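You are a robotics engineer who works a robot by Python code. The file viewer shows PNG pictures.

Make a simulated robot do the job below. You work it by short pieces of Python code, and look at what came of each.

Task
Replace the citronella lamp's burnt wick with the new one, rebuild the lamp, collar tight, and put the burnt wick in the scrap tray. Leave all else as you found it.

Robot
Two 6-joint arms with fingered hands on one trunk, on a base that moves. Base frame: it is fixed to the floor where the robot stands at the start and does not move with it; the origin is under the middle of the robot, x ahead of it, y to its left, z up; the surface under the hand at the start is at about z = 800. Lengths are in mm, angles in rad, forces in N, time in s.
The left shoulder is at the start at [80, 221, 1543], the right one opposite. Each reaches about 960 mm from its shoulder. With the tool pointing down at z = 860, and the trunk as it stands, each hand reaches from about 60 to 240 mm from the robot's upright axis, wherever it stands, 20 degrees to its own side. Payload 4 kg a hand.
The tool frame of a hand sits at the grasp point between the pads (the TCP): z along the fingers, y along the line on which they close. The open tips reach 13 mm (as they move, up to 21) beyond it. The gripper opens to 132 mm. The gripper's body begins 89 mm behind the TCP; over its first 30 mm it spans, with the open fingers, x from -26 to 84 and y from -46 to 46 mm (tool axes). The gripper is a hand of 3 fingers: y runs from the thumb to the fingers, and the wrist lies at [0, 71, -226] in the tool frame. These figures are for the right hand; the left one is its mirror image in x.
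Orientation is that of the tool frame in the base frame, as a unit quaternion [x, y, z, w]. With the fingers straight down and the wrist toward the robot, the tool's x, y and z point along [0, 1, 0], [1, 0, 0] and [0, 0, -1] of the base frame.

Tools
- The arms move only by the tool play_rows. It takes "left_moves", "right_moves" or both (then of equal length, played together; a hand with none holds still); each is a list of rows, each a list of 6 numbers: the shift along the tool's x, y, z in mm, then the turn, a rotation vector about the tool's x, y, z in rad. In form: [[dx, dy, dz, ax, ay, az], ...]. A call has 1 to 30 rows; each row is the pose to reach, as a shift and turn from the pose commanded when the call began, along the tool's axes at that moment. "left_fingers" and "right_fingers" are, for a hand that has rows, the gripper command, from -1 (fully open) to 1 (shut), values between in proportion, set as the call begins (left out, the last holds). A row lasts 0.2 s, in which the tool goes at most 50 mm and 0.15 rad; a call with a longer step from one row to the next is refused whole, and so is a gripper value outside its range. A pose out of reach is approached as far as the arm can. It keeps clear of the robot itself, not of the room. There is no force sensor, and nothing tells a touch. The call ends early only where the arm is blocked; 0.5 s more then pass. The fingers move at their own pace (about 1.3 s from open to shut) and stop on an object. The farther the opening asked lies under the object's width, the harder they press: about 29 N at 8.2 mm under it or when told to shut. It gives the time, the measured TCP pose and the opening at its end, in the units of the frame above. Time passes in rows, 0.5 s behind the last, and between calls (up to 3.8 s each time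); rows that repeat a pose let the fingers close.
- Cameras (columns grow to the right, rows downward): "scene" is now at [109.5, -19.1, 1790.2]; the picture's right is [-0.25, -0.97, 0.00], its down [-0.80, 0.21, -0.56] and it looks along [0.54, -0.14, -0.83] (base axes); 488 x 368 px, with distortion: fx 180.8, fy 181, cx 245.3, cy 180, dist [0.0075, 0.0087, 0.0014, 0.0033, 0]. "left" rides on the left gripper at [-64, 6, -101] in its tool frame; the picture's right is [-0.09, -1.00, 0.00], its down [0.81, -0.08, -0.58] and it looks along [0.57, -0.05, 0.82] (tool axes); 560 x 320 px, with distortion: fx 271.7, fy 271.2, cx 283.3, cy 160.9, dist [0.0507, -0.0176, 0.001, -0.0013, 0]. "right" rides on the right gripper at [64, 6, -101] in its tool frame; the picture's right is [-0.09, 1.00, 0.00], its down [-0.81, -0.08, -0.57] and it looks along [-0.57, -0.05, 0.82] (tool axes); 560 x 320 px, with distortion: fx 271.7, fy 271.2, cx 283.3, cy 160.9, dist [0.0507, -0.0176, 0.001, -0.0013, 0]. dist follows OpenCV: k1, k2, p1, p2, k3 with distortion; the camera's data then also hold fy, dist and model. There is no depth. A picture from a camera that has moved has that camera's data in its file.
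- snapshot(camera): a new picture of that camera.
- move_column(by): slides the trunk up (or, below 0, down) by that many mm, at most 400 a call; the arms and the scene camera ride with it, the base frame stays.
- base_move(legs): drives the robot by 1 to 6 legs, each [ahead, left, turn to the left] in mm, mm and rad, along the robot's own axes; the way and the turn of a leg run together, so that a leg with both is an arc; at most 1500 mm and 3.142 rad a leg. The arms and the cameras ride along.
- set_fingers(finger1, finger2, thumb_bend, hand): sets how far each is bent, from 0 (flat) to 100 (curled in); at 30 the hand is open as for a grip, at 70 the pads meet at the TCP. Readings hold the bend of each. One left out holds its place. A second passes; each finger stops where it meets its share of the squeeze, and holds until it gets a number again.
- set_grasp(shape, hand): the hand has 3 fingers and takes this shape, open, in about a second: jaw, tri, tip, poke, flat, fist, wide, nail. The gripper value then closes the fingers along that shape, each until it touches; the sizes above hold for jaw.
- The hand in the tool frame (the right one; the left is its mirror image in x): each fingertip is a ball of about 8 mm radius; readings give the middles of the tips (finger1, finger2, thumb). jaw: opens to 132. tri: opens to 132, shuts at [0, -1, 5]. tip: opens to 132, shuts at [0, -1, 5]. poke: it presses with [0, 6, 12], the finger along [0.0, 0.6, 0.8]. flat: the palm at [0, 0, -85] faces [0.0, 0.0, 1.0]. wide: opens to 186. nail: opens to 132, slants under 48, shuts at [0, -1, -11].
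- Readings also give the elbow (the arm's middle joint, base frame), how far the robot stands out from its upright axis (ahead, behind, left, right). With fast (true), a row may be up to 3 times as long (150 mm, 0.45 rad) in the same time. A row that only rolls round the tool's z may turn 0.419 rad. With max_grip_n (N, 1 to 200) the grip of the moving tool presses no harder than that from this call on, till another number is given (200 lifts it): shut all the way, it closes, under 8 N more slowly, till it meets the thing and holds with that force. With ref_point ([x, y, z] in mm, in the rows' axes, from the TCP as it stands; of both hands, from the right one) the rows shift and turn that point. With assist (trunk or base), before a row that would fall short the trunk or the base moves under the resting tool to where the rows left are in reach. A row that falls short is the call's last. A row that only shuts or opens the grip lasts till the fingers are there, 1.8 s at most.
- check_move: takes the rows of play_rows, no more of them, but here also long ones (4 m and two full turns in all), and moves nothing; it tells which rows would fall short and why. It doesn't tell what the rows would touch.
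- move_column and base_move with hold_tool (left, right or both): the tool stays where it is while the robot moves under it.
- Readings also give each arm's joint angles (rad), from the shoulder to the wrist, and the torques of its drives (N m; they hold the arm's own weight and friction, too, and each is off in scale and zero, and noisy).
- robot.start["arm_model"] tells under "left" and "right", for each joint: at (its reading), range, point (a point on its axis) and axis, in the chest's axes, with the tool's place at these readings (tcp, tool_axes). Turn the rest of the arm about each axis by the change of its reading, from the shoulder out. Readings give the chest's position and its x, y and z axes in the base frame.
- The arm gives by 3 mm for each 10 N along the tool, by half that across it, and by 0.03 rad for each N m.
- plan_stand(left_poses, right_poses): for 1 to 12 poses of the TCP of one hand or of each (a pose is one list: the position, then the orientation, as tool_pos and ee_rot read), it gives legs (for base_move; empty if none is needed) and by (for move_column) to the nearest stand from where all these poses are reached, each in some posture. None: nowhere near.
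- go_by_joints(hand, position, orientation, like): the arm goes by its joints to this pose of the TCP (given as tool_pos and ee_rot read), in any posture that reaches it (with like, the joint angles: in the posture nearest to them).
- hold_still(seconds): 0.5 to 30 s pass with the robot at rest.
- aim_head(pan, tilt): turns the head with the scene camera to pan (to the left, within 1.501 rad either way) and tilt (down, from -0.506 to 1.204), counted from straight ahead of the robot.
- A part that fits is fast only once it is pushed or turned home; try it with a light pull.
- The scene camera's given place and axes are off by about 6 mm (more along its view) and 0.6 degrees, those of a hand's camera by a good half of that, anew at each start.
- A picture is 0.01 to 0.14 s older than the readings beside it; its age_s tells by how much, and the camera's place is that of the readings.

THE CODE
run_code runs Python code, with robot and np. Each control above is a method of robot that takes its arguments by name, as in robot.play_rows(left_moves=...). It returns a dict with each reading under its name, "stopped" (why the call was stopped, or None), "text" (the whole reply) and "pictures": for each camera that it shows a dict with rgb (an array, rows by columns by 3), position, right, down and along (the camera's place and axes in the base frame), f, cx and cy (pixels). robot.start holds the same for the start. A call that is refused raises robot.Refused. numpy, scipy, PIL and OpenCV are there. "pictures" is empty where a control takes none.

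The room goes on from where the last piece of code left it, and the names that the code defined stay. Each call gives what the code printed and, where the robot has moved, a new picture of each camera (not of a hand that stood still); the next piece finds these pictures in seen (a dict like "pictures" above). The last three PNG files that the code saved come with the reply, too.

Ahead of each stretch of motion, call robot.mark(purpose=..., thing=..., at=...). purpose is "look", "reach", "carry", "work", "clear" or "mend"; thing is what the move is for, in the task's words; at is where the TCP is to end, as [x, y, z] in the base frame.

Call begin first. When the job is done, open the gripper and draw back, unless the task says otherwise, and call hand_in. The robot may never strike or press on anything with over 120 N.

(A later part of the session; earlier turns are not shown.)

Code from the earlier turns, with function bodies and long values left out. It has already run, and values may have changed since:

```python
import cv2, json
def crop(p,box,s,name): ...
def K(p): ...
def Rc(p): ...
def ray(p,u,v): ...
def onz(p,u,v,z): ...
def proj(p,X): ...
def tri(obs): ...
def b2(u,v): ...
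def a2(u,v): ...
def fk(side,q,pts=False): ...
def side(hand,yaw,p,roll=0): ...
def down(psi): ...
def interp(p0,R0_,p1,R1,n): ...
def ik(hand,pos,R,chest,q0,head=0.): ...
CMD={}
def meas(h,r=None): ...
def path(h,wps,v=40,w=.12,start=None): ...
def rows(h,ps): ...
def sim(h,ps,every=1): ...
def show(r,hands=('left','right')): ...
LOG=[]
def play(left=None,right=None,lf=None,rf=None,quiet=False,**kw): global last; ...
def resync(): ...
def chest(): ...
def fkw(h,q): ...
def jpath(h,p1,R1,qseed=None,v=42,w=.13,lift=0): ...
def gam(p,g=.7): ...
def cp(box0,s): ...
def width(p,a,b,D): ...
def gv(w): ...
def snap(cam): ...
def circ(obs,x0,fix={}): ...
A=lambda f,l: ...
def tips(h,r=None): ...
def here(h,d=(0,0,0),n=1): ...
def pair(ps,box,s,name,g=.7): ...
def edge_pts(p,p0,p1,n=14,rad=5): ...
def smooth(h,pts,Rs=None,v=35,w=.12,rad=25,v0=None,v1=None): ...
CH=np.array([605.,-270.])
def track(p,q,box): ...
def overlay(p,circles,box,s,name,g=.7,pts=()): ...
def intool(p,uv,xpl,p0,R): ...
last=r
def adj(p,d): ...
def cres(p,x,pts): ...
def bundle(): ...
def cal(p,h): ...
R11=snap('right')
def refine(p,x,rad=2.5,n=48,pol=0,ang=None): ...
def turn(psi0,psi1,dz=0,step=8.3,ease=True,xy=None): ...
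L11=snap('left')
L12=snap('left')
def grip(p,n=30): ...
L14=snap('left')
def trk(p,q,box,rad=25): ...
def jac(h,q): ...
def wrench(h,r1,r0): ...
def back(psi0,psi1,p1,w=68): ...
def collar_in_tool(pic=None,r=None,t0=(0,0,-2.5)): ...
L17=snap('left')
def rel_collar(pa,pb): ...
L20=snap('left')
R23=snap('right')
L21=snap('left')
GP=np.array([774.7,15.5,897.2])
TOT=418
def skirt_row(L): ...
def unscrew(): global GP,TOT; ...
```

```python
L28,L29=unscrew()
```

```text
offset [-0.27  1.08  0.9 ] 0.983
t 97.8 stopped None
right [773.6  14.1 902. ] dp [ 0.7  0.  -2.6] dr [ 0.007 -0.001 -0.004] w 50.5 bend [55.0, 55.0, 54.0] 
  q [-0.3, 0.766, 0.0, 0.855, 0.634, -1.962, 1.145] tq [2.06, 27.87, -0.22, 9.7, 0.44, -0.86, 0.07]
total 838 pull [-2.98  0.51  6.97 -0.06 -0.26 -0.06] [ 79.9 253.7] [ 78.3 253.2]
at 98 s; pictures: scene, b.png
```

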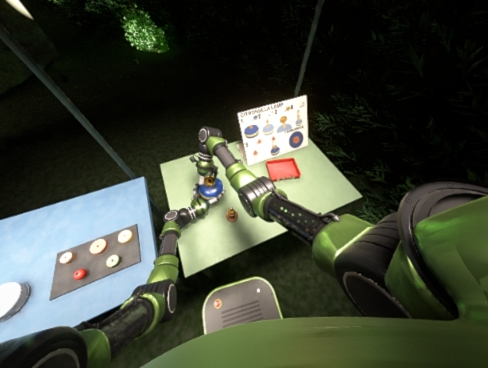

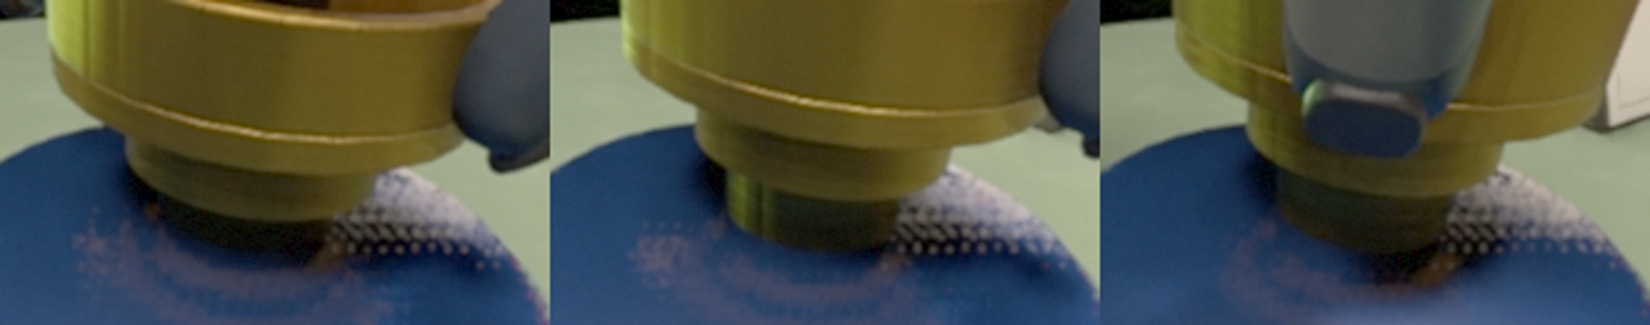

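```python
def grip(p,n=30): return play(right=[(np.array(p,float),CMD['right'][1])]*3,rf=1,max_grip_n=n,quiet=True)
for _ in range(2):
    La,Lb=unscrew()
    if skirt_row(La)[0]-skirt_row(Lb)[0]>3.5 or wrench('right',LOG[-1],LOG[13])[2]<4: break
```

```text
offset [0.09 0.63 0.4 ] 0.984
t 105.8 stopped None
right [773.6  14.4 901.8] dp [ 1.1  0.6 -3.1] dr [ 0.006 -0.004 -0.006] w 49.5 bend [55.0, 55.0, 55.0] 
  q [-0.3, 0.761, 0.0, 0.864, 0.632, -1.96, 1.147] tq [1.02, 28.34, -0.24, 9.71, 0.48, -0.53, -0.03]
total 943 pull [-1.8   2.71  6.26 -0.38 -0.24 -0.01] [ 78.6 253.1] [ 76.8 252.1]
offset [ 0.97  0.14 -1.3 ] 0.986
t 113.2 stopped None
right [773.6  13.7 903.1] dp [ 0.8  0.5 -3.4] dr [ 0.007 -0.001 -0.005] w 49.5 bend [55.0, 55.0, 55.0] 
  q [-0.298, 0.763, 0.0, 0.866, 0.635, -1.963, 1.148] tq [1.83, 28.48, -0.77, 10.27, 0.67, -0.35, -0.17]
total 1048 pull [-1.69  1.57  6.71  0.09 -0.36 -0.1 ] [ 76.9 252.1] [ 75.6 251.6]
at 113 s; pictures: scene, b.png
```

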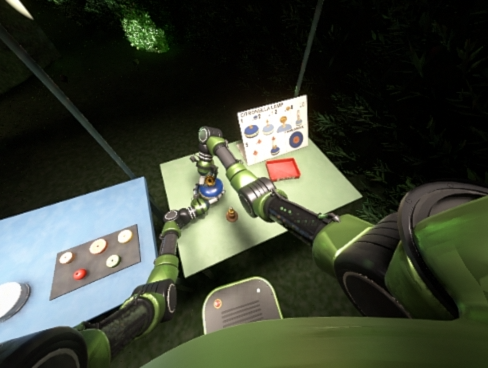

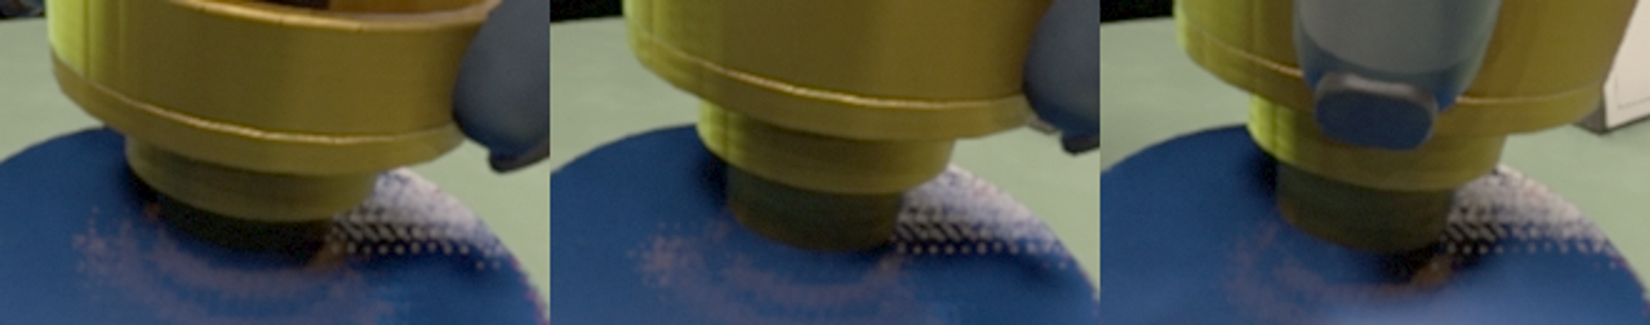

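```python
for _ in range(2):
    La,Lb=unscrew()
    if skirt_row(La)[0]-skirt_row(Lb)[0]>3.5 or wrench('right',LOG[-1],LOG[13])[2]<4: break
pair([R23,snap('right')],(205,70,365,215),5,'a.png',.6)
```

```text
offset [ 0.54 -0.56  0.4 ] 0.986
t 120.8 stopped None
right [775.2  11.9 907.7] dp [ 1.8 -1.2  0.9] dr [ 0.01  -0.002 -0.005] w 50.2 bend [55.0, 55.0, 55.0] 
  q [-0.297, 0.77, 0.0, 0.866, 0.634, -1.97, 1.148] tq [0.75, 22.06, -0.79, 7.41, 0.52, -0.32, 0.0]
total 1153 pull [-4.54  2.67 -2.02  0.11 -0.55 -0.3 ] [ 75.8 251.6] [ 99.1 251.5]
at 121 s; pictures: scene, right, b.png, a.png
```

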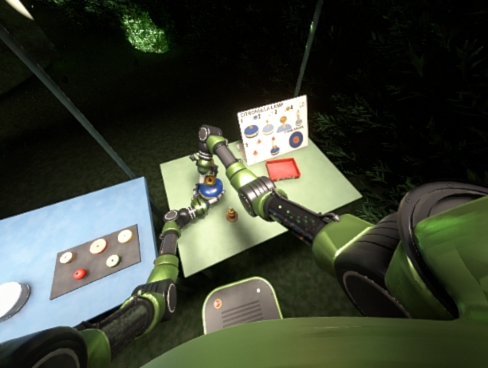

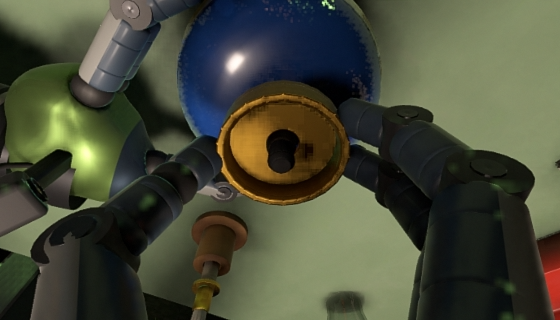

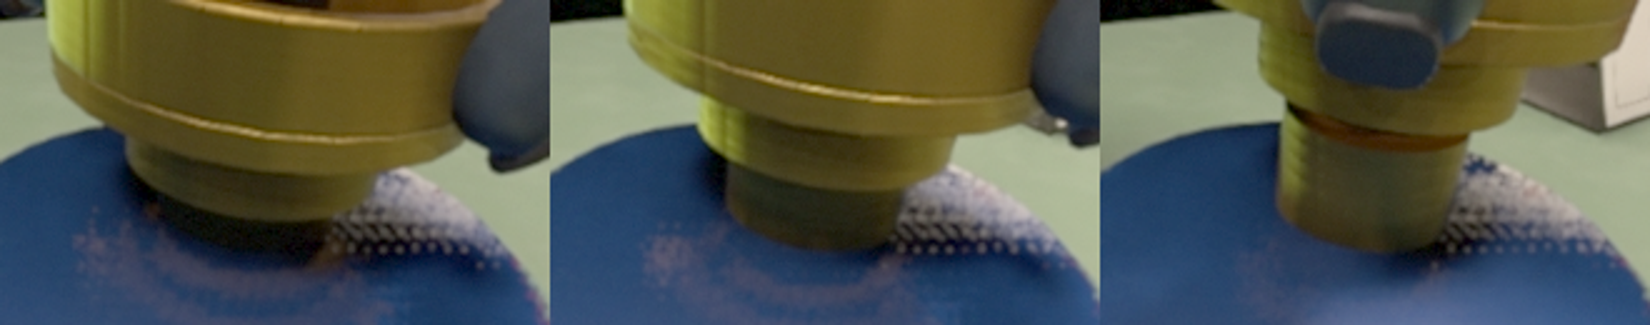

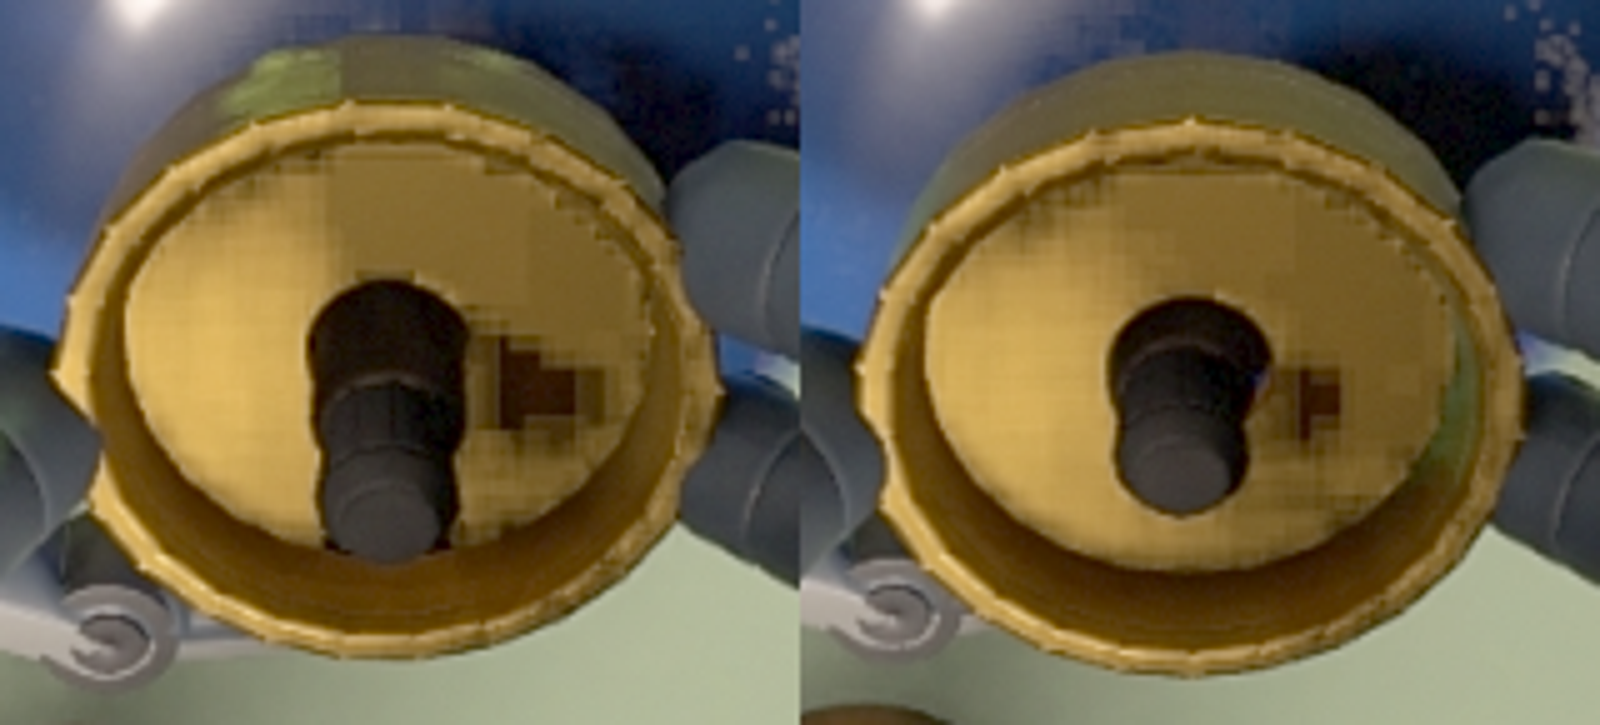

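```python
R24=snap('right');L30=snap('left');col_free=CMD['right'][0].copy();print(col_free)
CO=np.array([735.,-150.]);p=col_free
pr=[(p+[0,0,dz],down(ps)) for dz,ps in [(3,-40),(7,-42),(12,-46),(19,-52),(27,-59),(37,-67),(48,-75)]]
keep=CMD['right'];CMD['right']=pr[-1]
pr2=smooth('right',[p+[0,0,62],[755,-70,955],[*CO,885],[*CO,834]],Rs=(down(-110),0,.6),v=30,v0=13,v1=5);CMD['right']=keep
pr+=pr2;sim('right',pr);print(robot.check_move(right_moves=rows('right',pr))['text'])
```

```text
[773.385  13.088 906.77 ]
right 19 rows err 0.0 maxstep 0.14 end [-0.01  0.3   0.    1.43  0.65 -1.48  1.95] 
   min [-0.3   0.3   0.    0.85  0.63 -1.98  1.15] max [-0.01  0.79  0.    1.58  0.73 -1.48  2.14]
every row is in reach
right fingertips at the last pose, as now bent (base frame): [[736.0, -185.0, 829.0], [713.0, -177.0, 829.0], [747.0, -119.0, 832.0]]
at 121 s; pictures: scene
```

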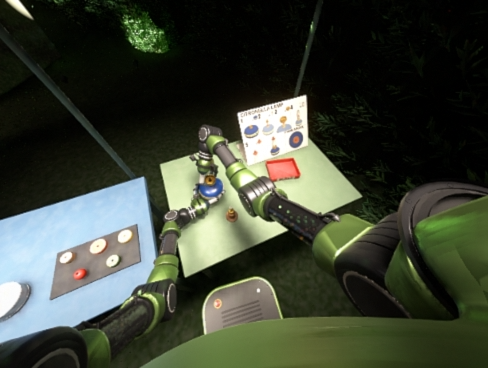

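```python
robot.mark(purpose='carry',thing='the collar',at=[*CO,827])
r=play(right=pr[:7],max_grip_n=20);R25=snap('right');L31=snap('left')
crop(gam(L31,.6),(230,0,400,130),7,'b.png')
```

```text
t 122.8 stopped None
right [774.9  11.5 955.7] dp [ 1.5 -1.6  0.9] dr [ 0.009 -0.005 -0.007] w 50.1 bend [55.0, 54.0, 55.0] 
  q [-0.276, 0.637, 0.0, 1.243, 0.726, -1.784, 1.784] tq [0.67, 19.68, -0.7, 8.14, 0.59, 0.26, -0.05]
at 123 s; pictures: scene, right, b.png
```

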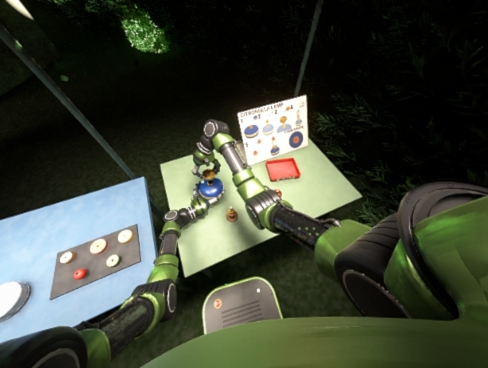

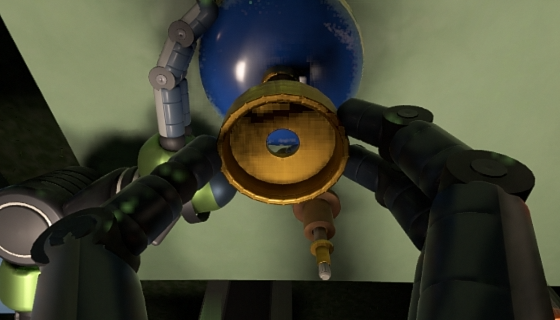

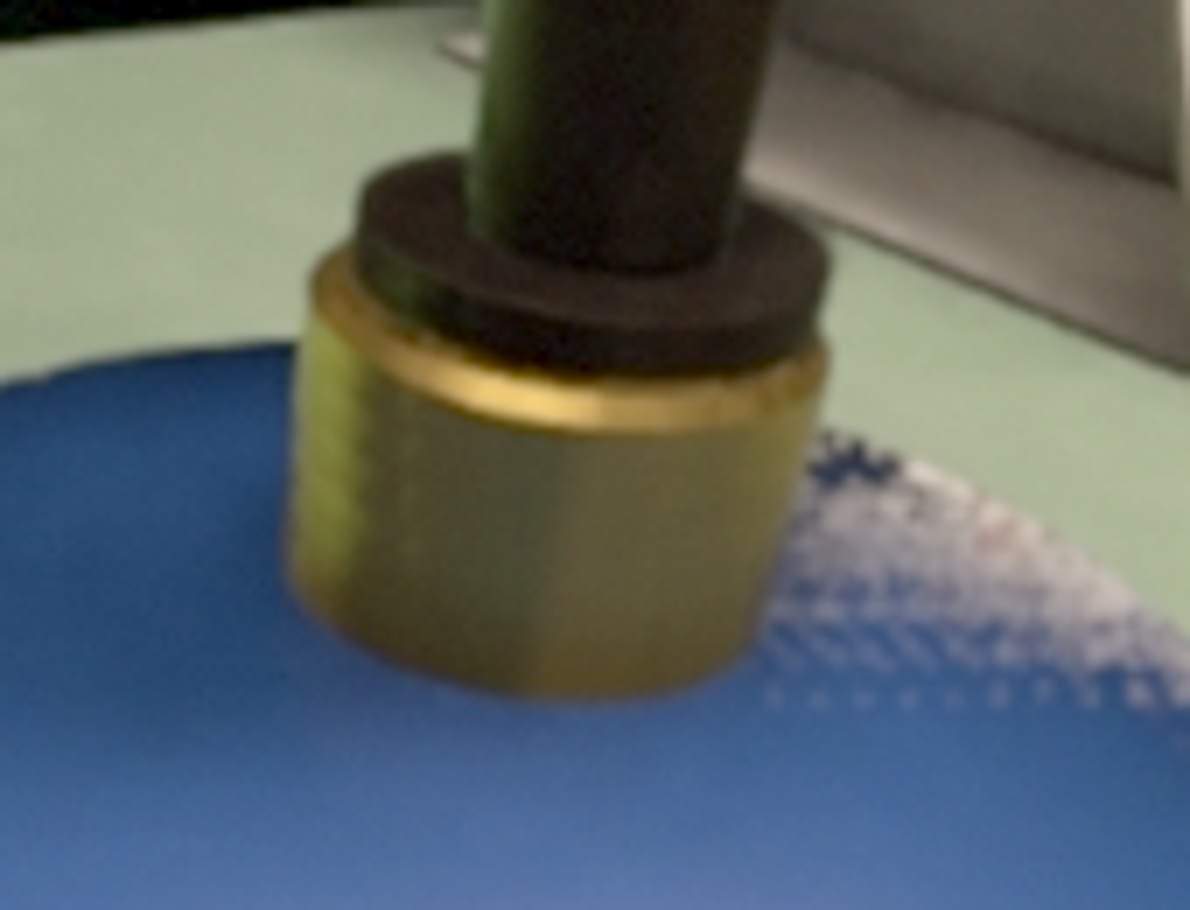

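```python
r=play(right=pr[7:]);R26=snap('right');i26=len(LOG)-1
r=play(right=path('right',[([*CO,825],None,2.3)]));R27=snap('right')
print('push',wrench('right',LOG[-1],LOG[i26]),'collar shift',trk(R26,R27,(235,88,335,200),10))
pair([R26,R27],(0,0,560,320),1.5,'a.png',.6)
```

```text
t 125.6 stopped None
right [ 736.6 -149.1  835.2] dp [1.6 0.9 1.2] dr [ 0.003 -0.005 -0.005] w 50.2 bend [55.0, 54.0, 55.0] 
  q [-0.007, 0.293, 0.0, 1.436, 0.653, -1.461, 1.948] tq [0.04, 13.86, -0.3, 7.84, 0.68, 0.22, -0.16]
t 126.9 stopped None
right [ 735.9 -149.3  824.8] dp [ 0.9  0.7 -0.2] dr [ 0.003 -0.005 -0.005] w 50.2 bend [55.0, 54.0, 55.0] 
  q [-0.007, 0.29, 0.0, 1.412, 0.654, -1.44, 1.932] tq [0.42, 15.17, -0.43, 7.38, 0.73, 0.2, -0.15]
push [ 2.92 -0.66 -0.3   0.21  0.66  0.22] collar shift (array([-0.04,  0.03], dtype=float32), 0.96)
at 127 s; pictures: scene, right, a.png
```

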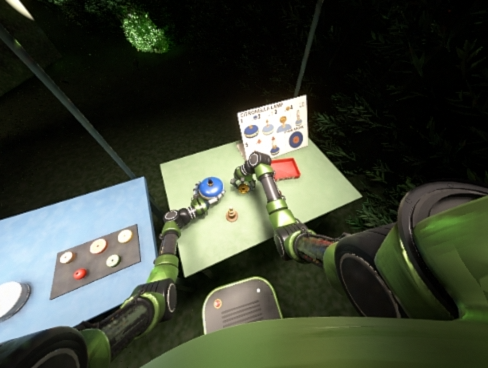

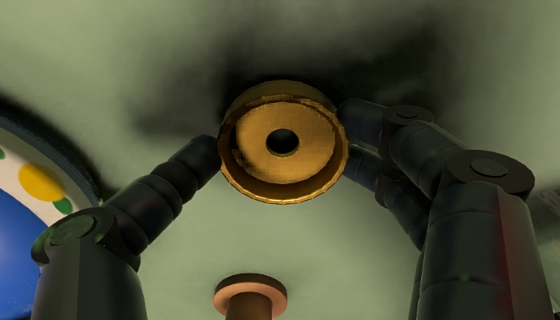

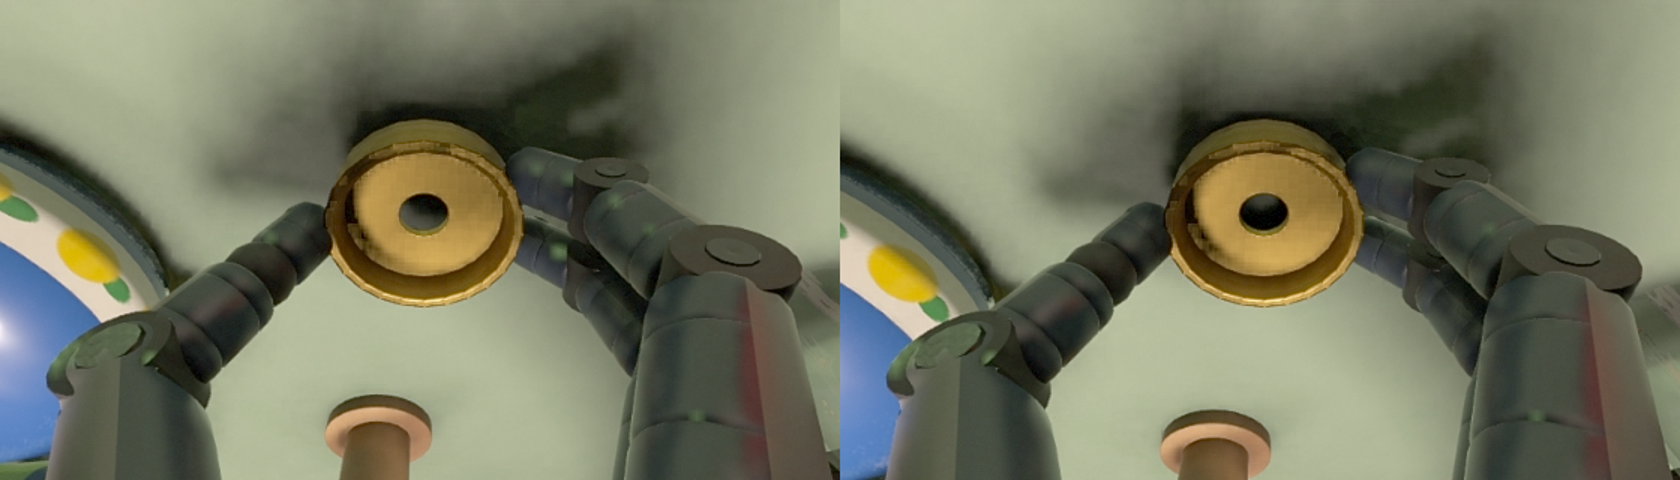

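```python
r=play(right=path('right',[([*CO,821.5],None,1.8)]));R28=snap('right')
print('push',wrench('right',LOG[-1],LOG[-2]),'collar shift',trk(R27,R28,(235,88,335,200),10),'holder',trk(R26,R27,(210,260,292,300),15),trk(R27,R28,(210,268,292,308),10))
```

```text
t 127.5 stopped None
right [ 735.2 -150.2  825.6] dp [ 0.2 -0.2  4.1] dr [ 0.003 -0.007 -0.005] w 50.2 bend [55.0, 55.0, 55.0] 
  q [-0.005, 0.291, 0.0, 1.407, 0.654, -1.436, 1.929] tq [0.34, 13.44, -0.78, 6.08, 0.39, 0.28, -0.09]
push [ 0.49  0.44 -3.83 -0.16  0.01 -0.15] collar shift (array([0.07, 0.71], dtype=float32), 0.98) holder (array([-1.76, 10.33], dtype=float32), 0.96) (array([-0.56,  2.01], dtype=float32), 0.99)
at 127 s; pictures: scene
```

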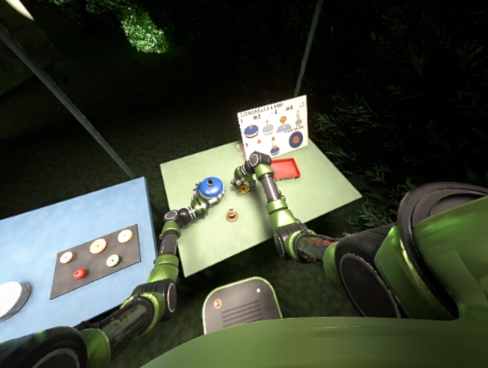

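```python
col_table=np.array([*CO,822.8]);print(GP)
robot.mark(purpose='clear',thing='the collar',at=[*CO,860])
r=play(right=here('right',(0,0,1.5),2)+here('right',(0,0,6))+here('right',(0,0,18))+here('right',(0,0,38)),rf=gv(70),quiet=True);R29=snap('right')
robot.mark(purpose='reach',thing='the burnt wick',at=[775,16,900])
pr=smooth('right',[[738,-135,925],[762,-40,955],[774.7,16,950],[774.7,16,938]],v=32,v0=22,v1=6);sim('right',pr)
r=play(right=pr,rf=gv(36));print(r['right_fingertips']);R30=snap('right');L32=snap('left')
crop(gam(R30,.5),(200,50,370,210),6,'a.png');crop(gam(R29,.6),(0,0,560,320),2,'b.png')
```

```text
[773.885  13.588 901.47 ]
right 10 rows err 0.0 maxstep 0.06 end [-0.31  0.54  0.    1.37  0.54 -1.45  2.29] 
   min [-0.31  0.32  0.    1.37  0.54 -1.63  2.04] max [-0.02  0.54  0.    1.6   0.64 -1.45  2.3 ]
t 131.4 stopped None
right [775.   16.9 939.5] dp [0.3 0.9 1.5] dr [ 0.003 -0.005 -0.005] w 36.3 bend [59.0, 59.0, 59.0] 
  q [-0.309, 0.518, 0.0, 1.396, 0.536, -1.45, 2.297] tq [0.51, 17.52, -0.39, 8.01, 0.66, 0.4, -0.11]
[[11.7, 26.3, 5.2], [-12.2, 25.9, 5.1], [0.0, -26.7, 4.5]]
at 131 s; pictures: scene, right, a.png, b.png
```

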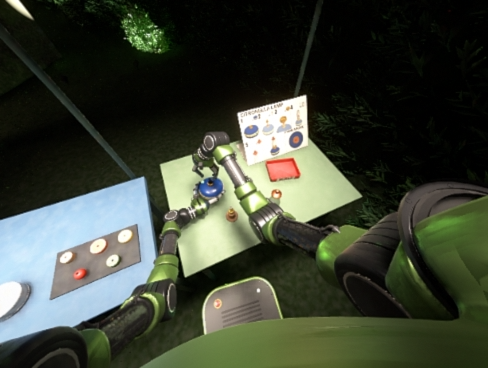

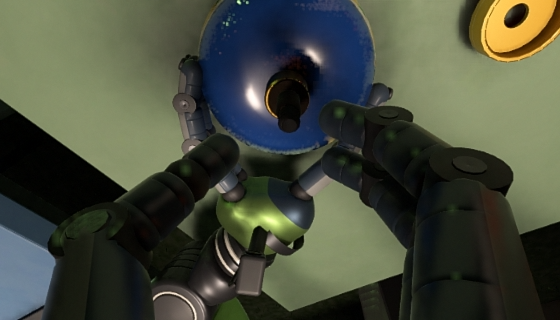

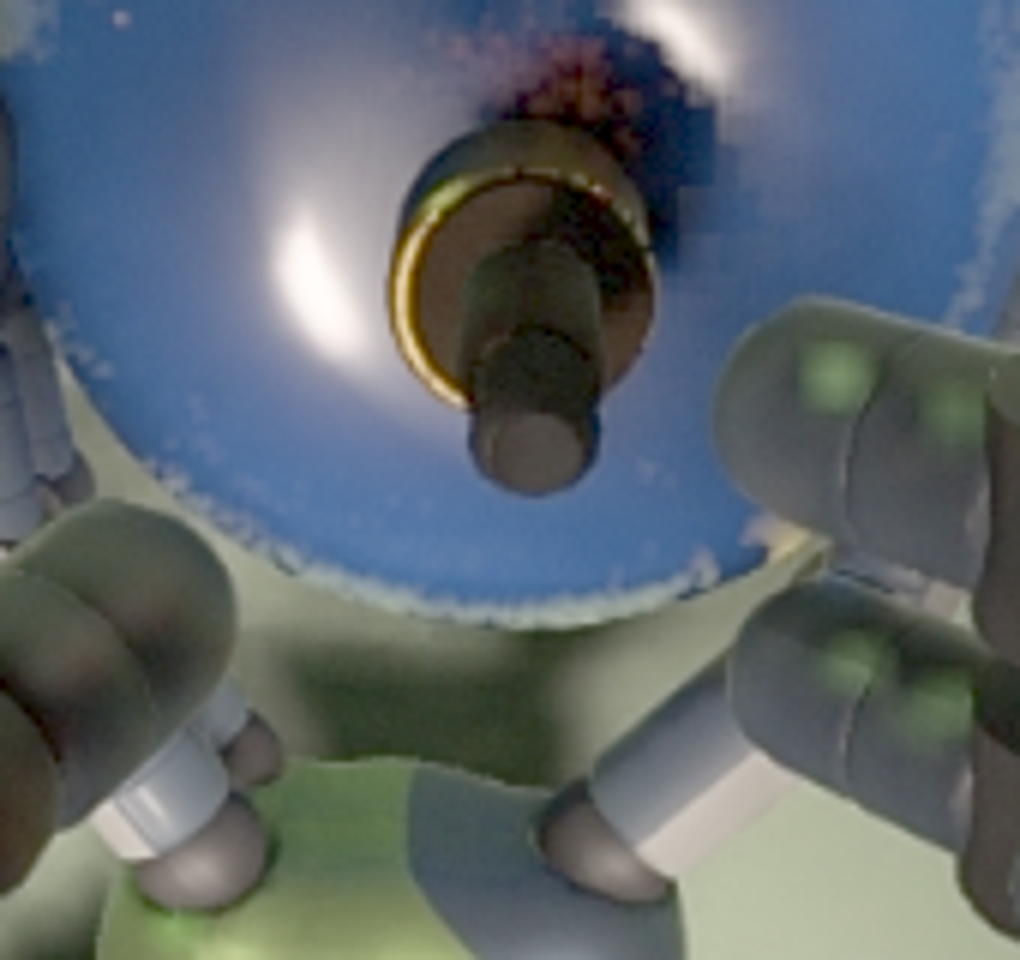

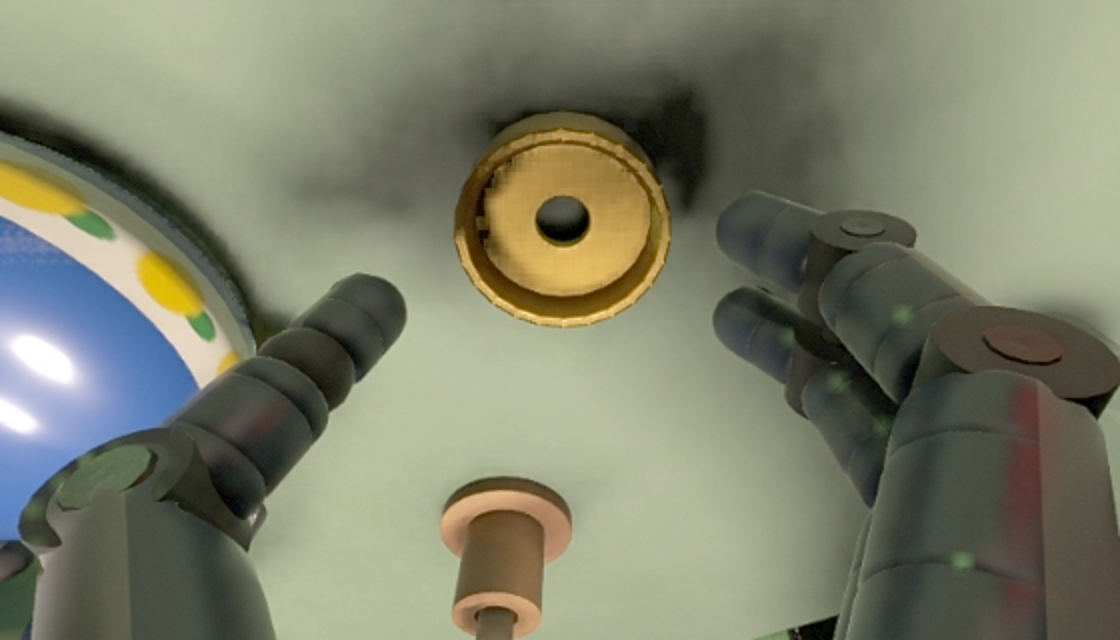

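```python
w0=cp((200,50),6);w1=cp((230,0),7);R30c=cal(R30,'r');L31c=cal(L31,'l');L32c=cal(L32,'l')
print(trk(L31,L32,(265,20,355,105),8),L31['position'],L32['position'])
flR=A(w0,[(414,295),(450,212),(530,181),(610,212),(655,300),(620,378),(445,372)]);flL=A(w1,[(357,215),(390,165),(400,275),(500,315),(620,335),(760,320),(830,270),(790,213)])
nkR=A(w0,[(388,285),(425,200),(520,163),(615,195),(415,370),(465,408)]);nkL=A(w1,[(308,300),(350,360),(450,410),(600,434),(750,422),(830,360)])
fl=circ([(R30c,flR),(L32c,flL)],[775,14,886,12.4]);nk=circ([(R30c,nkR),(L32c,nkL)],[775,14,882,14]);print('flange',fl,'neck',nk)
print('flange R only',circ([(R30c,flR)],[775,14,886,12.4],{'r':12.4}))
print('neck base',circ([(L32c,A(w1,[(286,570),(350,645),(480,692),(600,703),(720,678),(765,630)]))],[775,14,866,14],{'x':nk[0][0],'y':nk[0][1]}))
print('sleeve',width(L32c,w1(466,170),w1(745,160),np.hypot(*(fl[0][:2]-L32c['position'][:2]))))
o,d=ray(R30c,*w0(536,452));print('tip',[(z,(o+d*(z-o[2])/d[2]).round(1)) for z in (914,916,918)])
print('sleeve top',circ([(R30c,A(w0,[(468,385),(495,340),(540,327),(585,345),(605,385)]))],[775,14,900,6.7],{'x':fl[0][0],'y':fl[0][1]}))
```

```text
(array([-0.32, -0.08], dtype=float32), 0.98) [696.7  74.9 916. ] [695.7  75.4 916.7]
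flange (array([773.79,  11.24, 885.19,  12.44]), 1.62) neck (array([773.11,  12.41, 881.73,  14.43]), 1.45)
flange R only (array([773.33,  12.87, 881.15,  12.4 ]), 0.33)
neck base (array([773.11,  12.41, 867.39,  14.4 ]), 1.36)
sleeve az -39.93 dia 13.6 z 887.4 889.8
tip [(914, array([773.1,  13.2, 914. ])), (916, array([774.1,  12.8, 916. ])), (918, array([775. ,  12.4, 918. ]))]
sleeve top (array([773.79,  11.24, 904.61,   6.19]), 1.82)
at 131 s; pictures: none, as the robot has not moved
```

```python
r=play(right=smooth('right',[[775,13.9,925],[775,13.9,897.5]],v=14,v1=4),rf=gv(28));print(r['right_fingertips']);R31=snap('right');L33=snap('left')
crop(gam(R31,.5),(200,80,370,220),6,'a.png');crop(gam(L33,.6),(200,0,440,130),5,'b.png')
```

```text
t 132.8 stopped None
right [776.   12.5 899.7] dp [ 1.  -1.4  2.2] dr [ 0.003 -0.005 -0.005] w 28.5 bend [62.0, 62.0, 61.0] 
  q [-0.304, 0.497, 0.0, 1.314, 0.548, -1.363, 2.238] tq [0.62, 17.7, -0.74, 7.07, 0.56, 0.4, 0.04]
[[12.2, 20.9, 5.0], [-12.1, 21.3, 5.2], [-0.2, -23.0, 4.0]]
at 133 s; pictures: scene, right, a.png, b.png
```

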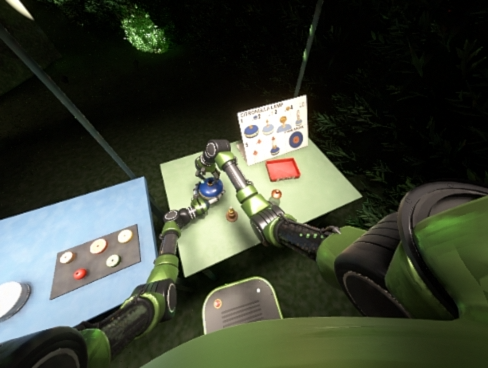

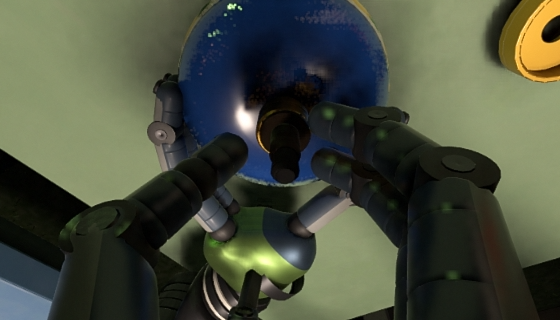

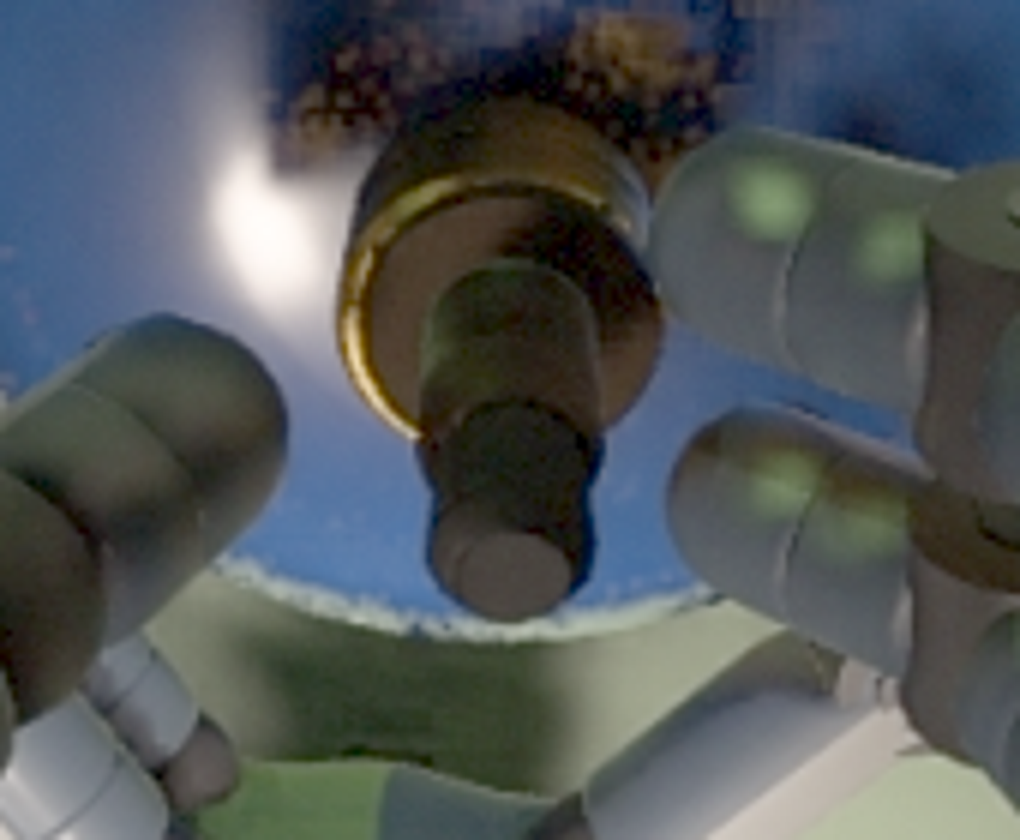

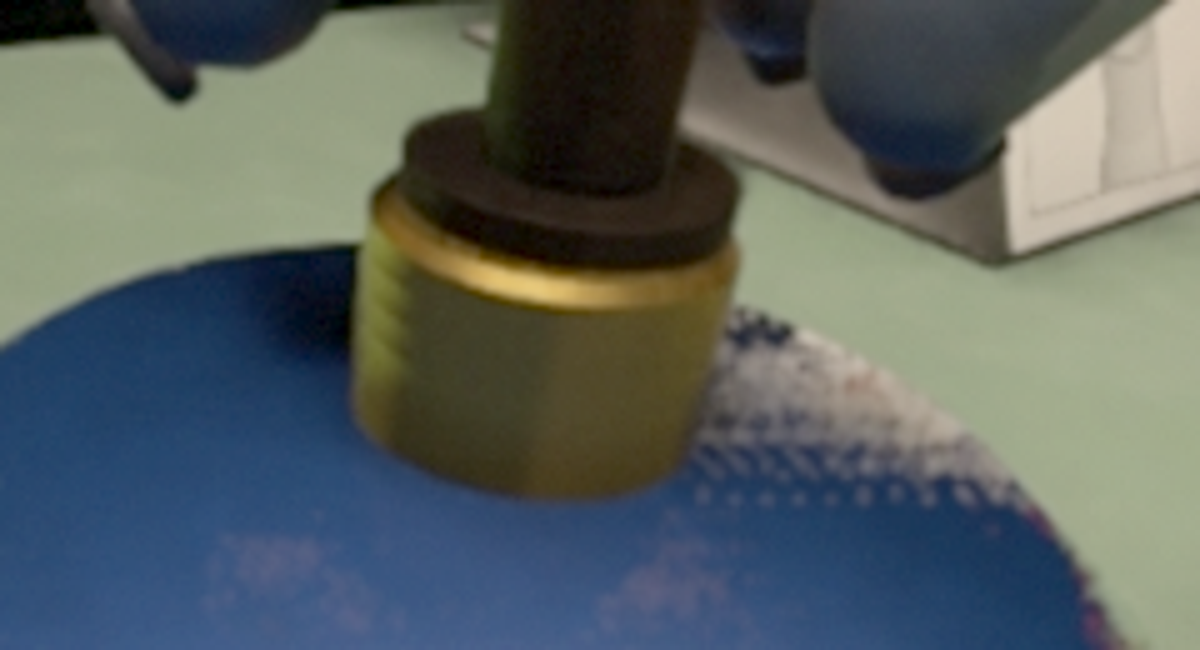

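```python
w2=cp((200,80),6);R31c=cal(R31,'r')
fl31=A(w2,[(364,320),(400,235),(510,192),(610,225),(664,320),(640,395),(385,395)])
x=circ([(R31c,fl31)],[775,13,884,12.4],{'r':12.4});p,R=meas('right');print(x,R.T@(x[0][:3]-p))
x=circ([(R31c,fl31),(R30c,flR)],[775,13,884,12.4]);print(x,R.T@(x[0][:3]-p))
r=play(right=here('right',n=4),rf=1,max_grip_n=10);print(r['right_fingertips']);R32=snap('right');L34=snap('left');wick_at_lamp=CMD['right'][0].copy();i32=len(LOG)-1
crop(gam(R32,.5),(200,80,370,220),6,'a.png');crop(gam(L34,.6),(200,0,440,130),5,'b.png')
```

```text
(array([773.33,  11.54, 883.61,  12.4 ]), 0.18) [-2.224  1.901 16.074]
(array([774.09,  11.7 , 884.46,  12.24]), 0.91) [-1.564  1.483 15.228]
t 134.7 stopped None
right [776.   12.9 899.3] dp [ 1.  -1.   1.8] dr [ 0.003 -0.005 -0.005] w 3.8 bend [71.0, 69.0, 68.0] 
  q [-0.305, 0.497, 0.0, 1.312, 0.546, -1.361, 2.238] tq [1.03, 18.5, -0.72, 6.77, 0.5, 0.24, -0.11]
[[12.8, 7.0, 4.6], [-12.0, 10.3, 5.7], [0.0, -11.6, 3.9]]
at 135 s; pictures: scene, right, a.png, b.png
```

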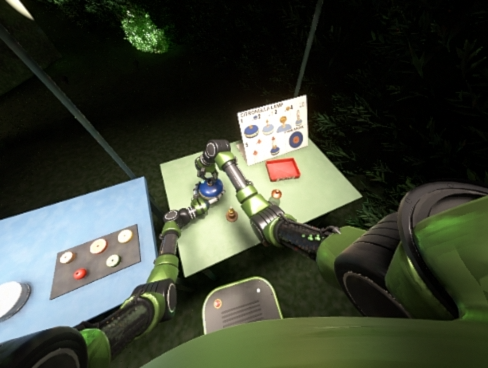

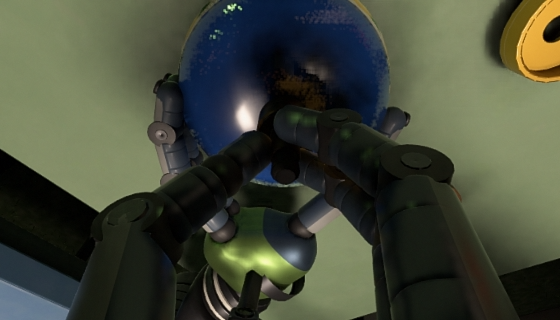

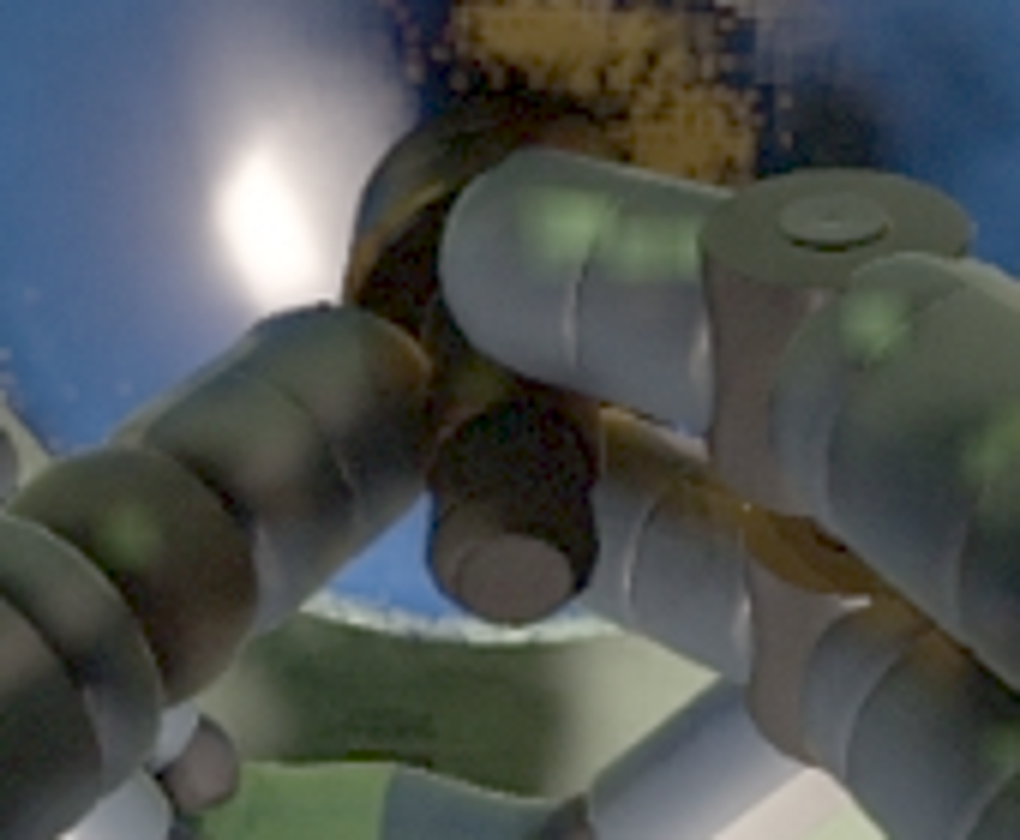

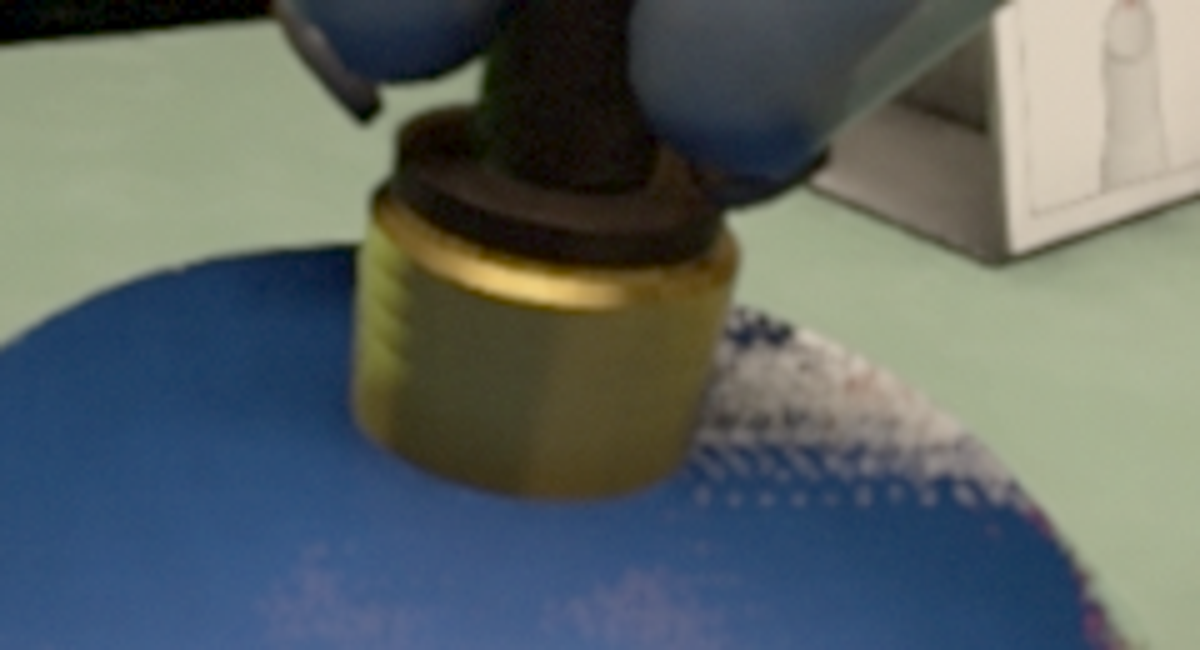

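```python
robot.mark(purpose='carry',thing='the burnt wick',at=[800,-400,880])
r=play(right=smooth('right',[wick_at_lamp+[0,0,64]],v=12,v0=3,v1=6));print(r['right_fingertips']);R33=snap('right');L35=snap('left')
crop(gam(R33,.5),(200,30,370,220),5,'a.png');crop(gam(L35,.6),(230,0,400,130),7,'b.png')
```

```text
t 136.8 stopped None
right [776.5  13.5 961.9] dp [ 1.5 -0.4  0.4] dr [ 0.003 -0.007 -0.005] w 4.8 bend [71.0, 69.0, 68.0] 
  q [-0.305, 0.536, 0.0, 1.436, 0.534, -1.499, 2.321] tq [0.6, 18.57, -0.51, 7.57, 0.53, 0.27, -0.07]
[[12.8, 7.0, 4.6], [-11.4, 9.4, 5.7], [-0.2, -11.7, 3.3]]
at 137 s; pictures: scene, right, a.png, b.png
```

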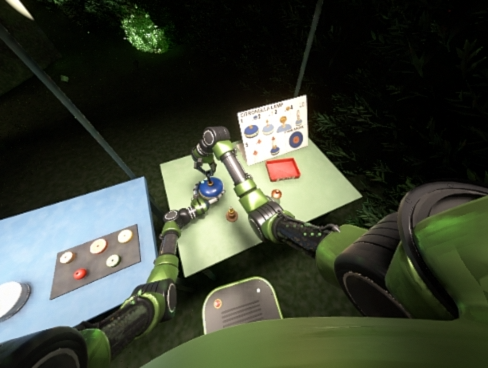

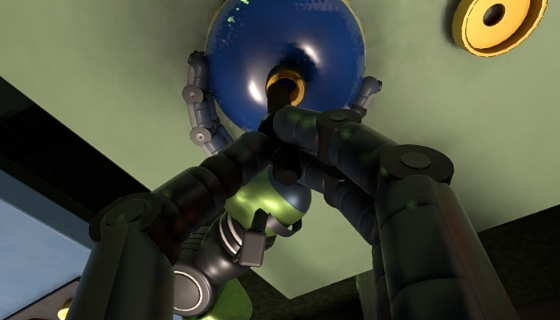

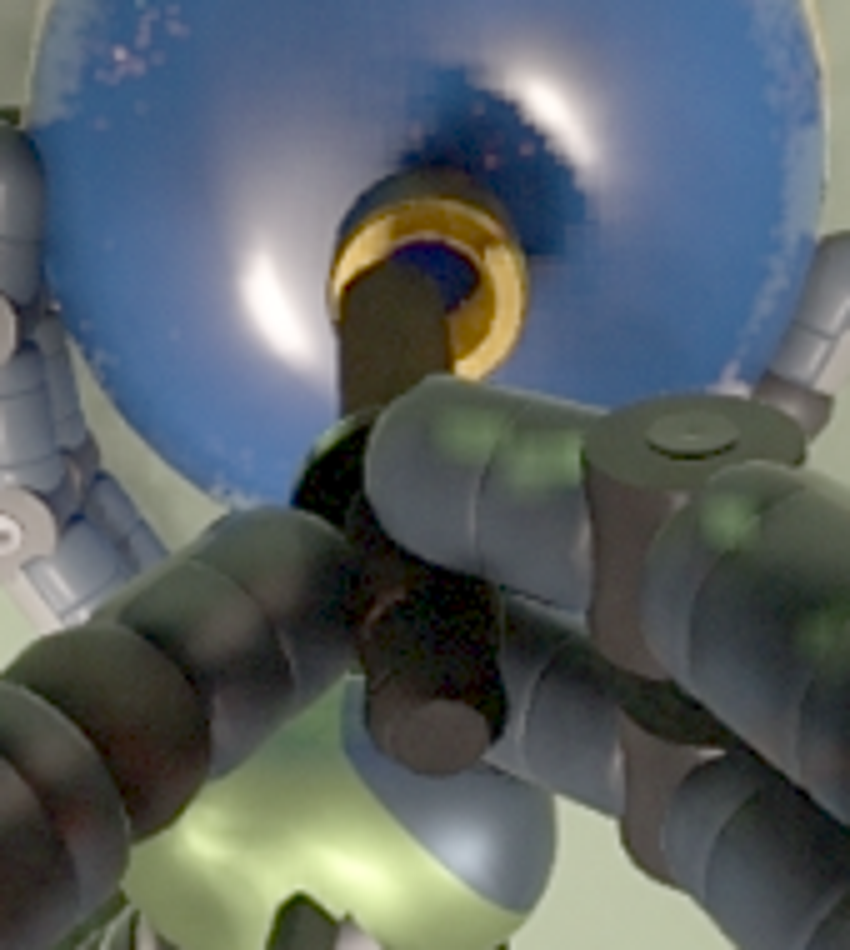

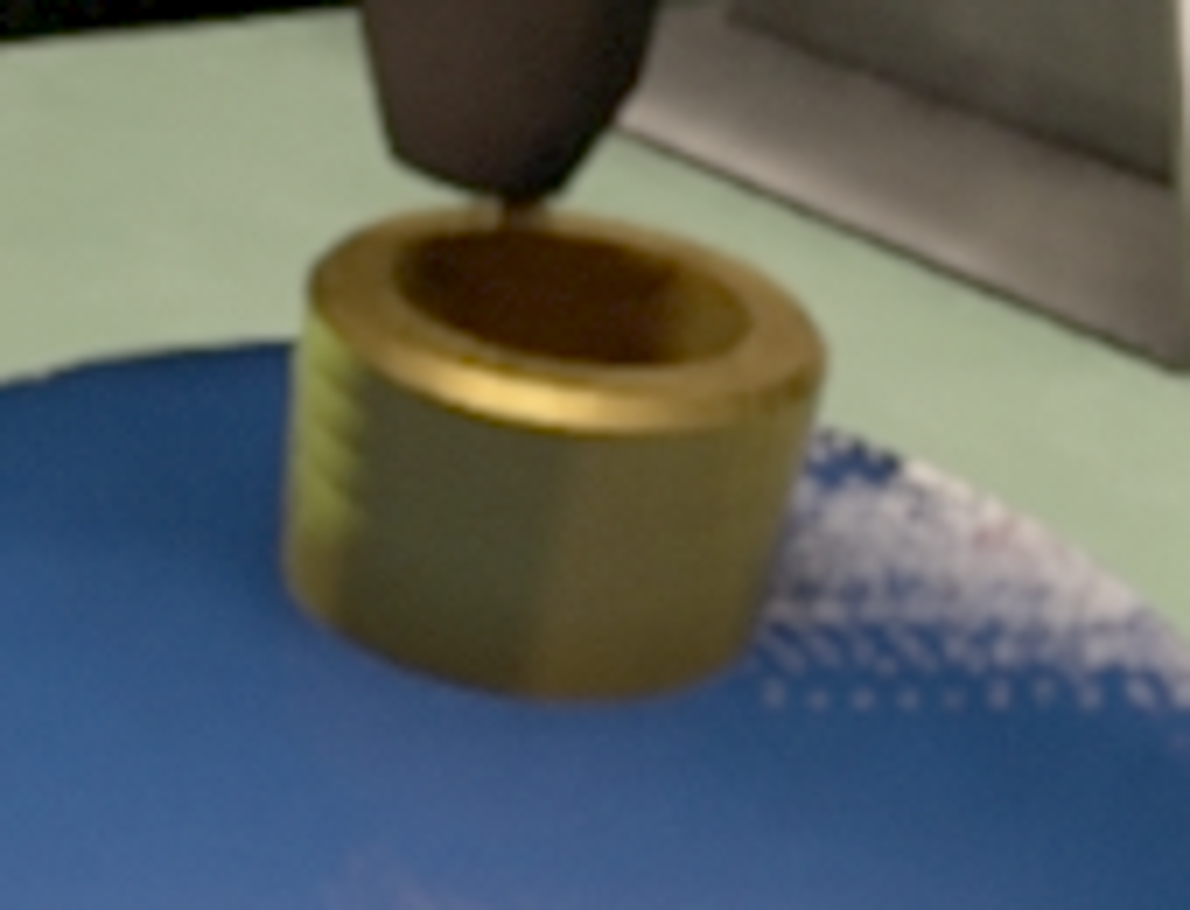

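```python
RT=side('right',-25,45);PT=np.array([794,-395,868.])
pr=smooth('right',[[776,8,990],[790,-250,975],PT+[0,8,40],PT+[0,0,18]],Rs=(RT,.15,.9),v=36,v0=12,v1=8);sim('right',pr)
ch,hd=chest();q=np.array(last['right_joint angles'])
for p,R in pr[5::2]:
    q,_=ik('right',p,R,ch,q);P=fk('right',q,True)[2]+ch;e0,w0_=P[3],P[5];s=np.clip((np.r_[CH,955]-e0)@(w0_-e0)/((w0_-e0)@(w0_-e0)),0,1);print(p.round(),'forearm to knob',np.linalg.norm(e0+s*(w0_-e0)-np.r_[CH,955]).round())
print(robot.check_move(right_moves=rows('right',pr))['text'])
```

```text
right 16 rows err 0.0 maxstep 0.14 end [ 0.4   0.15  0.    1.6   0.78 -1.09  1.18] 
   min [-0.3   0.13  0.    1.43  0.51 -1.61  1.18] max [ 0.4   0.57  0.    1.82  0.78 -1.09  2.34]
[ 784. -135.  982.] forearm to knob 195.0
[ 788. -206.  978.] forearm to knob 183.0
[ 791. -274.  963.] forearm to knob 169.0
[ 793. -338.  932.] forearm to knob 147.0
[ 794. -385.  906.] forearm to knob 143.0
[ 794. -395.  886.] forearm to knob 137.0
every row is in reach
right fingertips at the last pose, as now bent (base frame): [[800.0, -406.0, 891.0], [785.0, -401.0, 874.0], [800.0, -386.0, 884.0]]
at 137 s; pictures: scene
```

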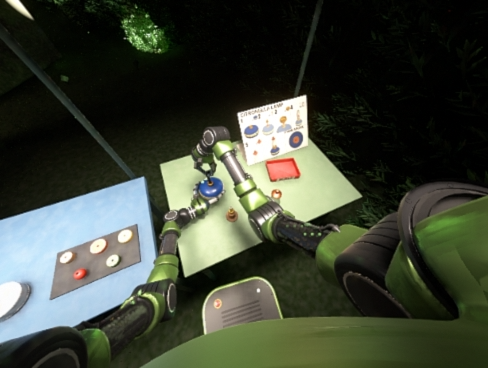

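```python
r=play(right=pr);R34=snap('right');L36=snap('left');p,R=meas('right');print('stem end',p+R@[0,-2,73])
overlay(cal(R34,'r'),[],(0,0,560,320),2,'a.png',.6,[[802,-398,808],[841,-417,808],[760,-380,808],[743,-309,835],[871,-320,836],[857,-481,836],[736,-480,833]])
```

```text
t 141.1 stopped None
right [ 792.5 -393.9  885.5] dp [-1.5  1.1 -0.5] dr [ 0.005  0.    -0.002] w 5.4 bend [71.0, 69.0, 68.0] 
  q [0.407, 0.136, 0.0, 1.6, 0.785, -1.086, 1.169] tq [-0.07, 11.54, 0.47, 8.25, 0.53, 0.55, -0.09]
stem end [ 840.077 -413.755  833.778]
at 141 s; pictures: scene, right, a.png
```

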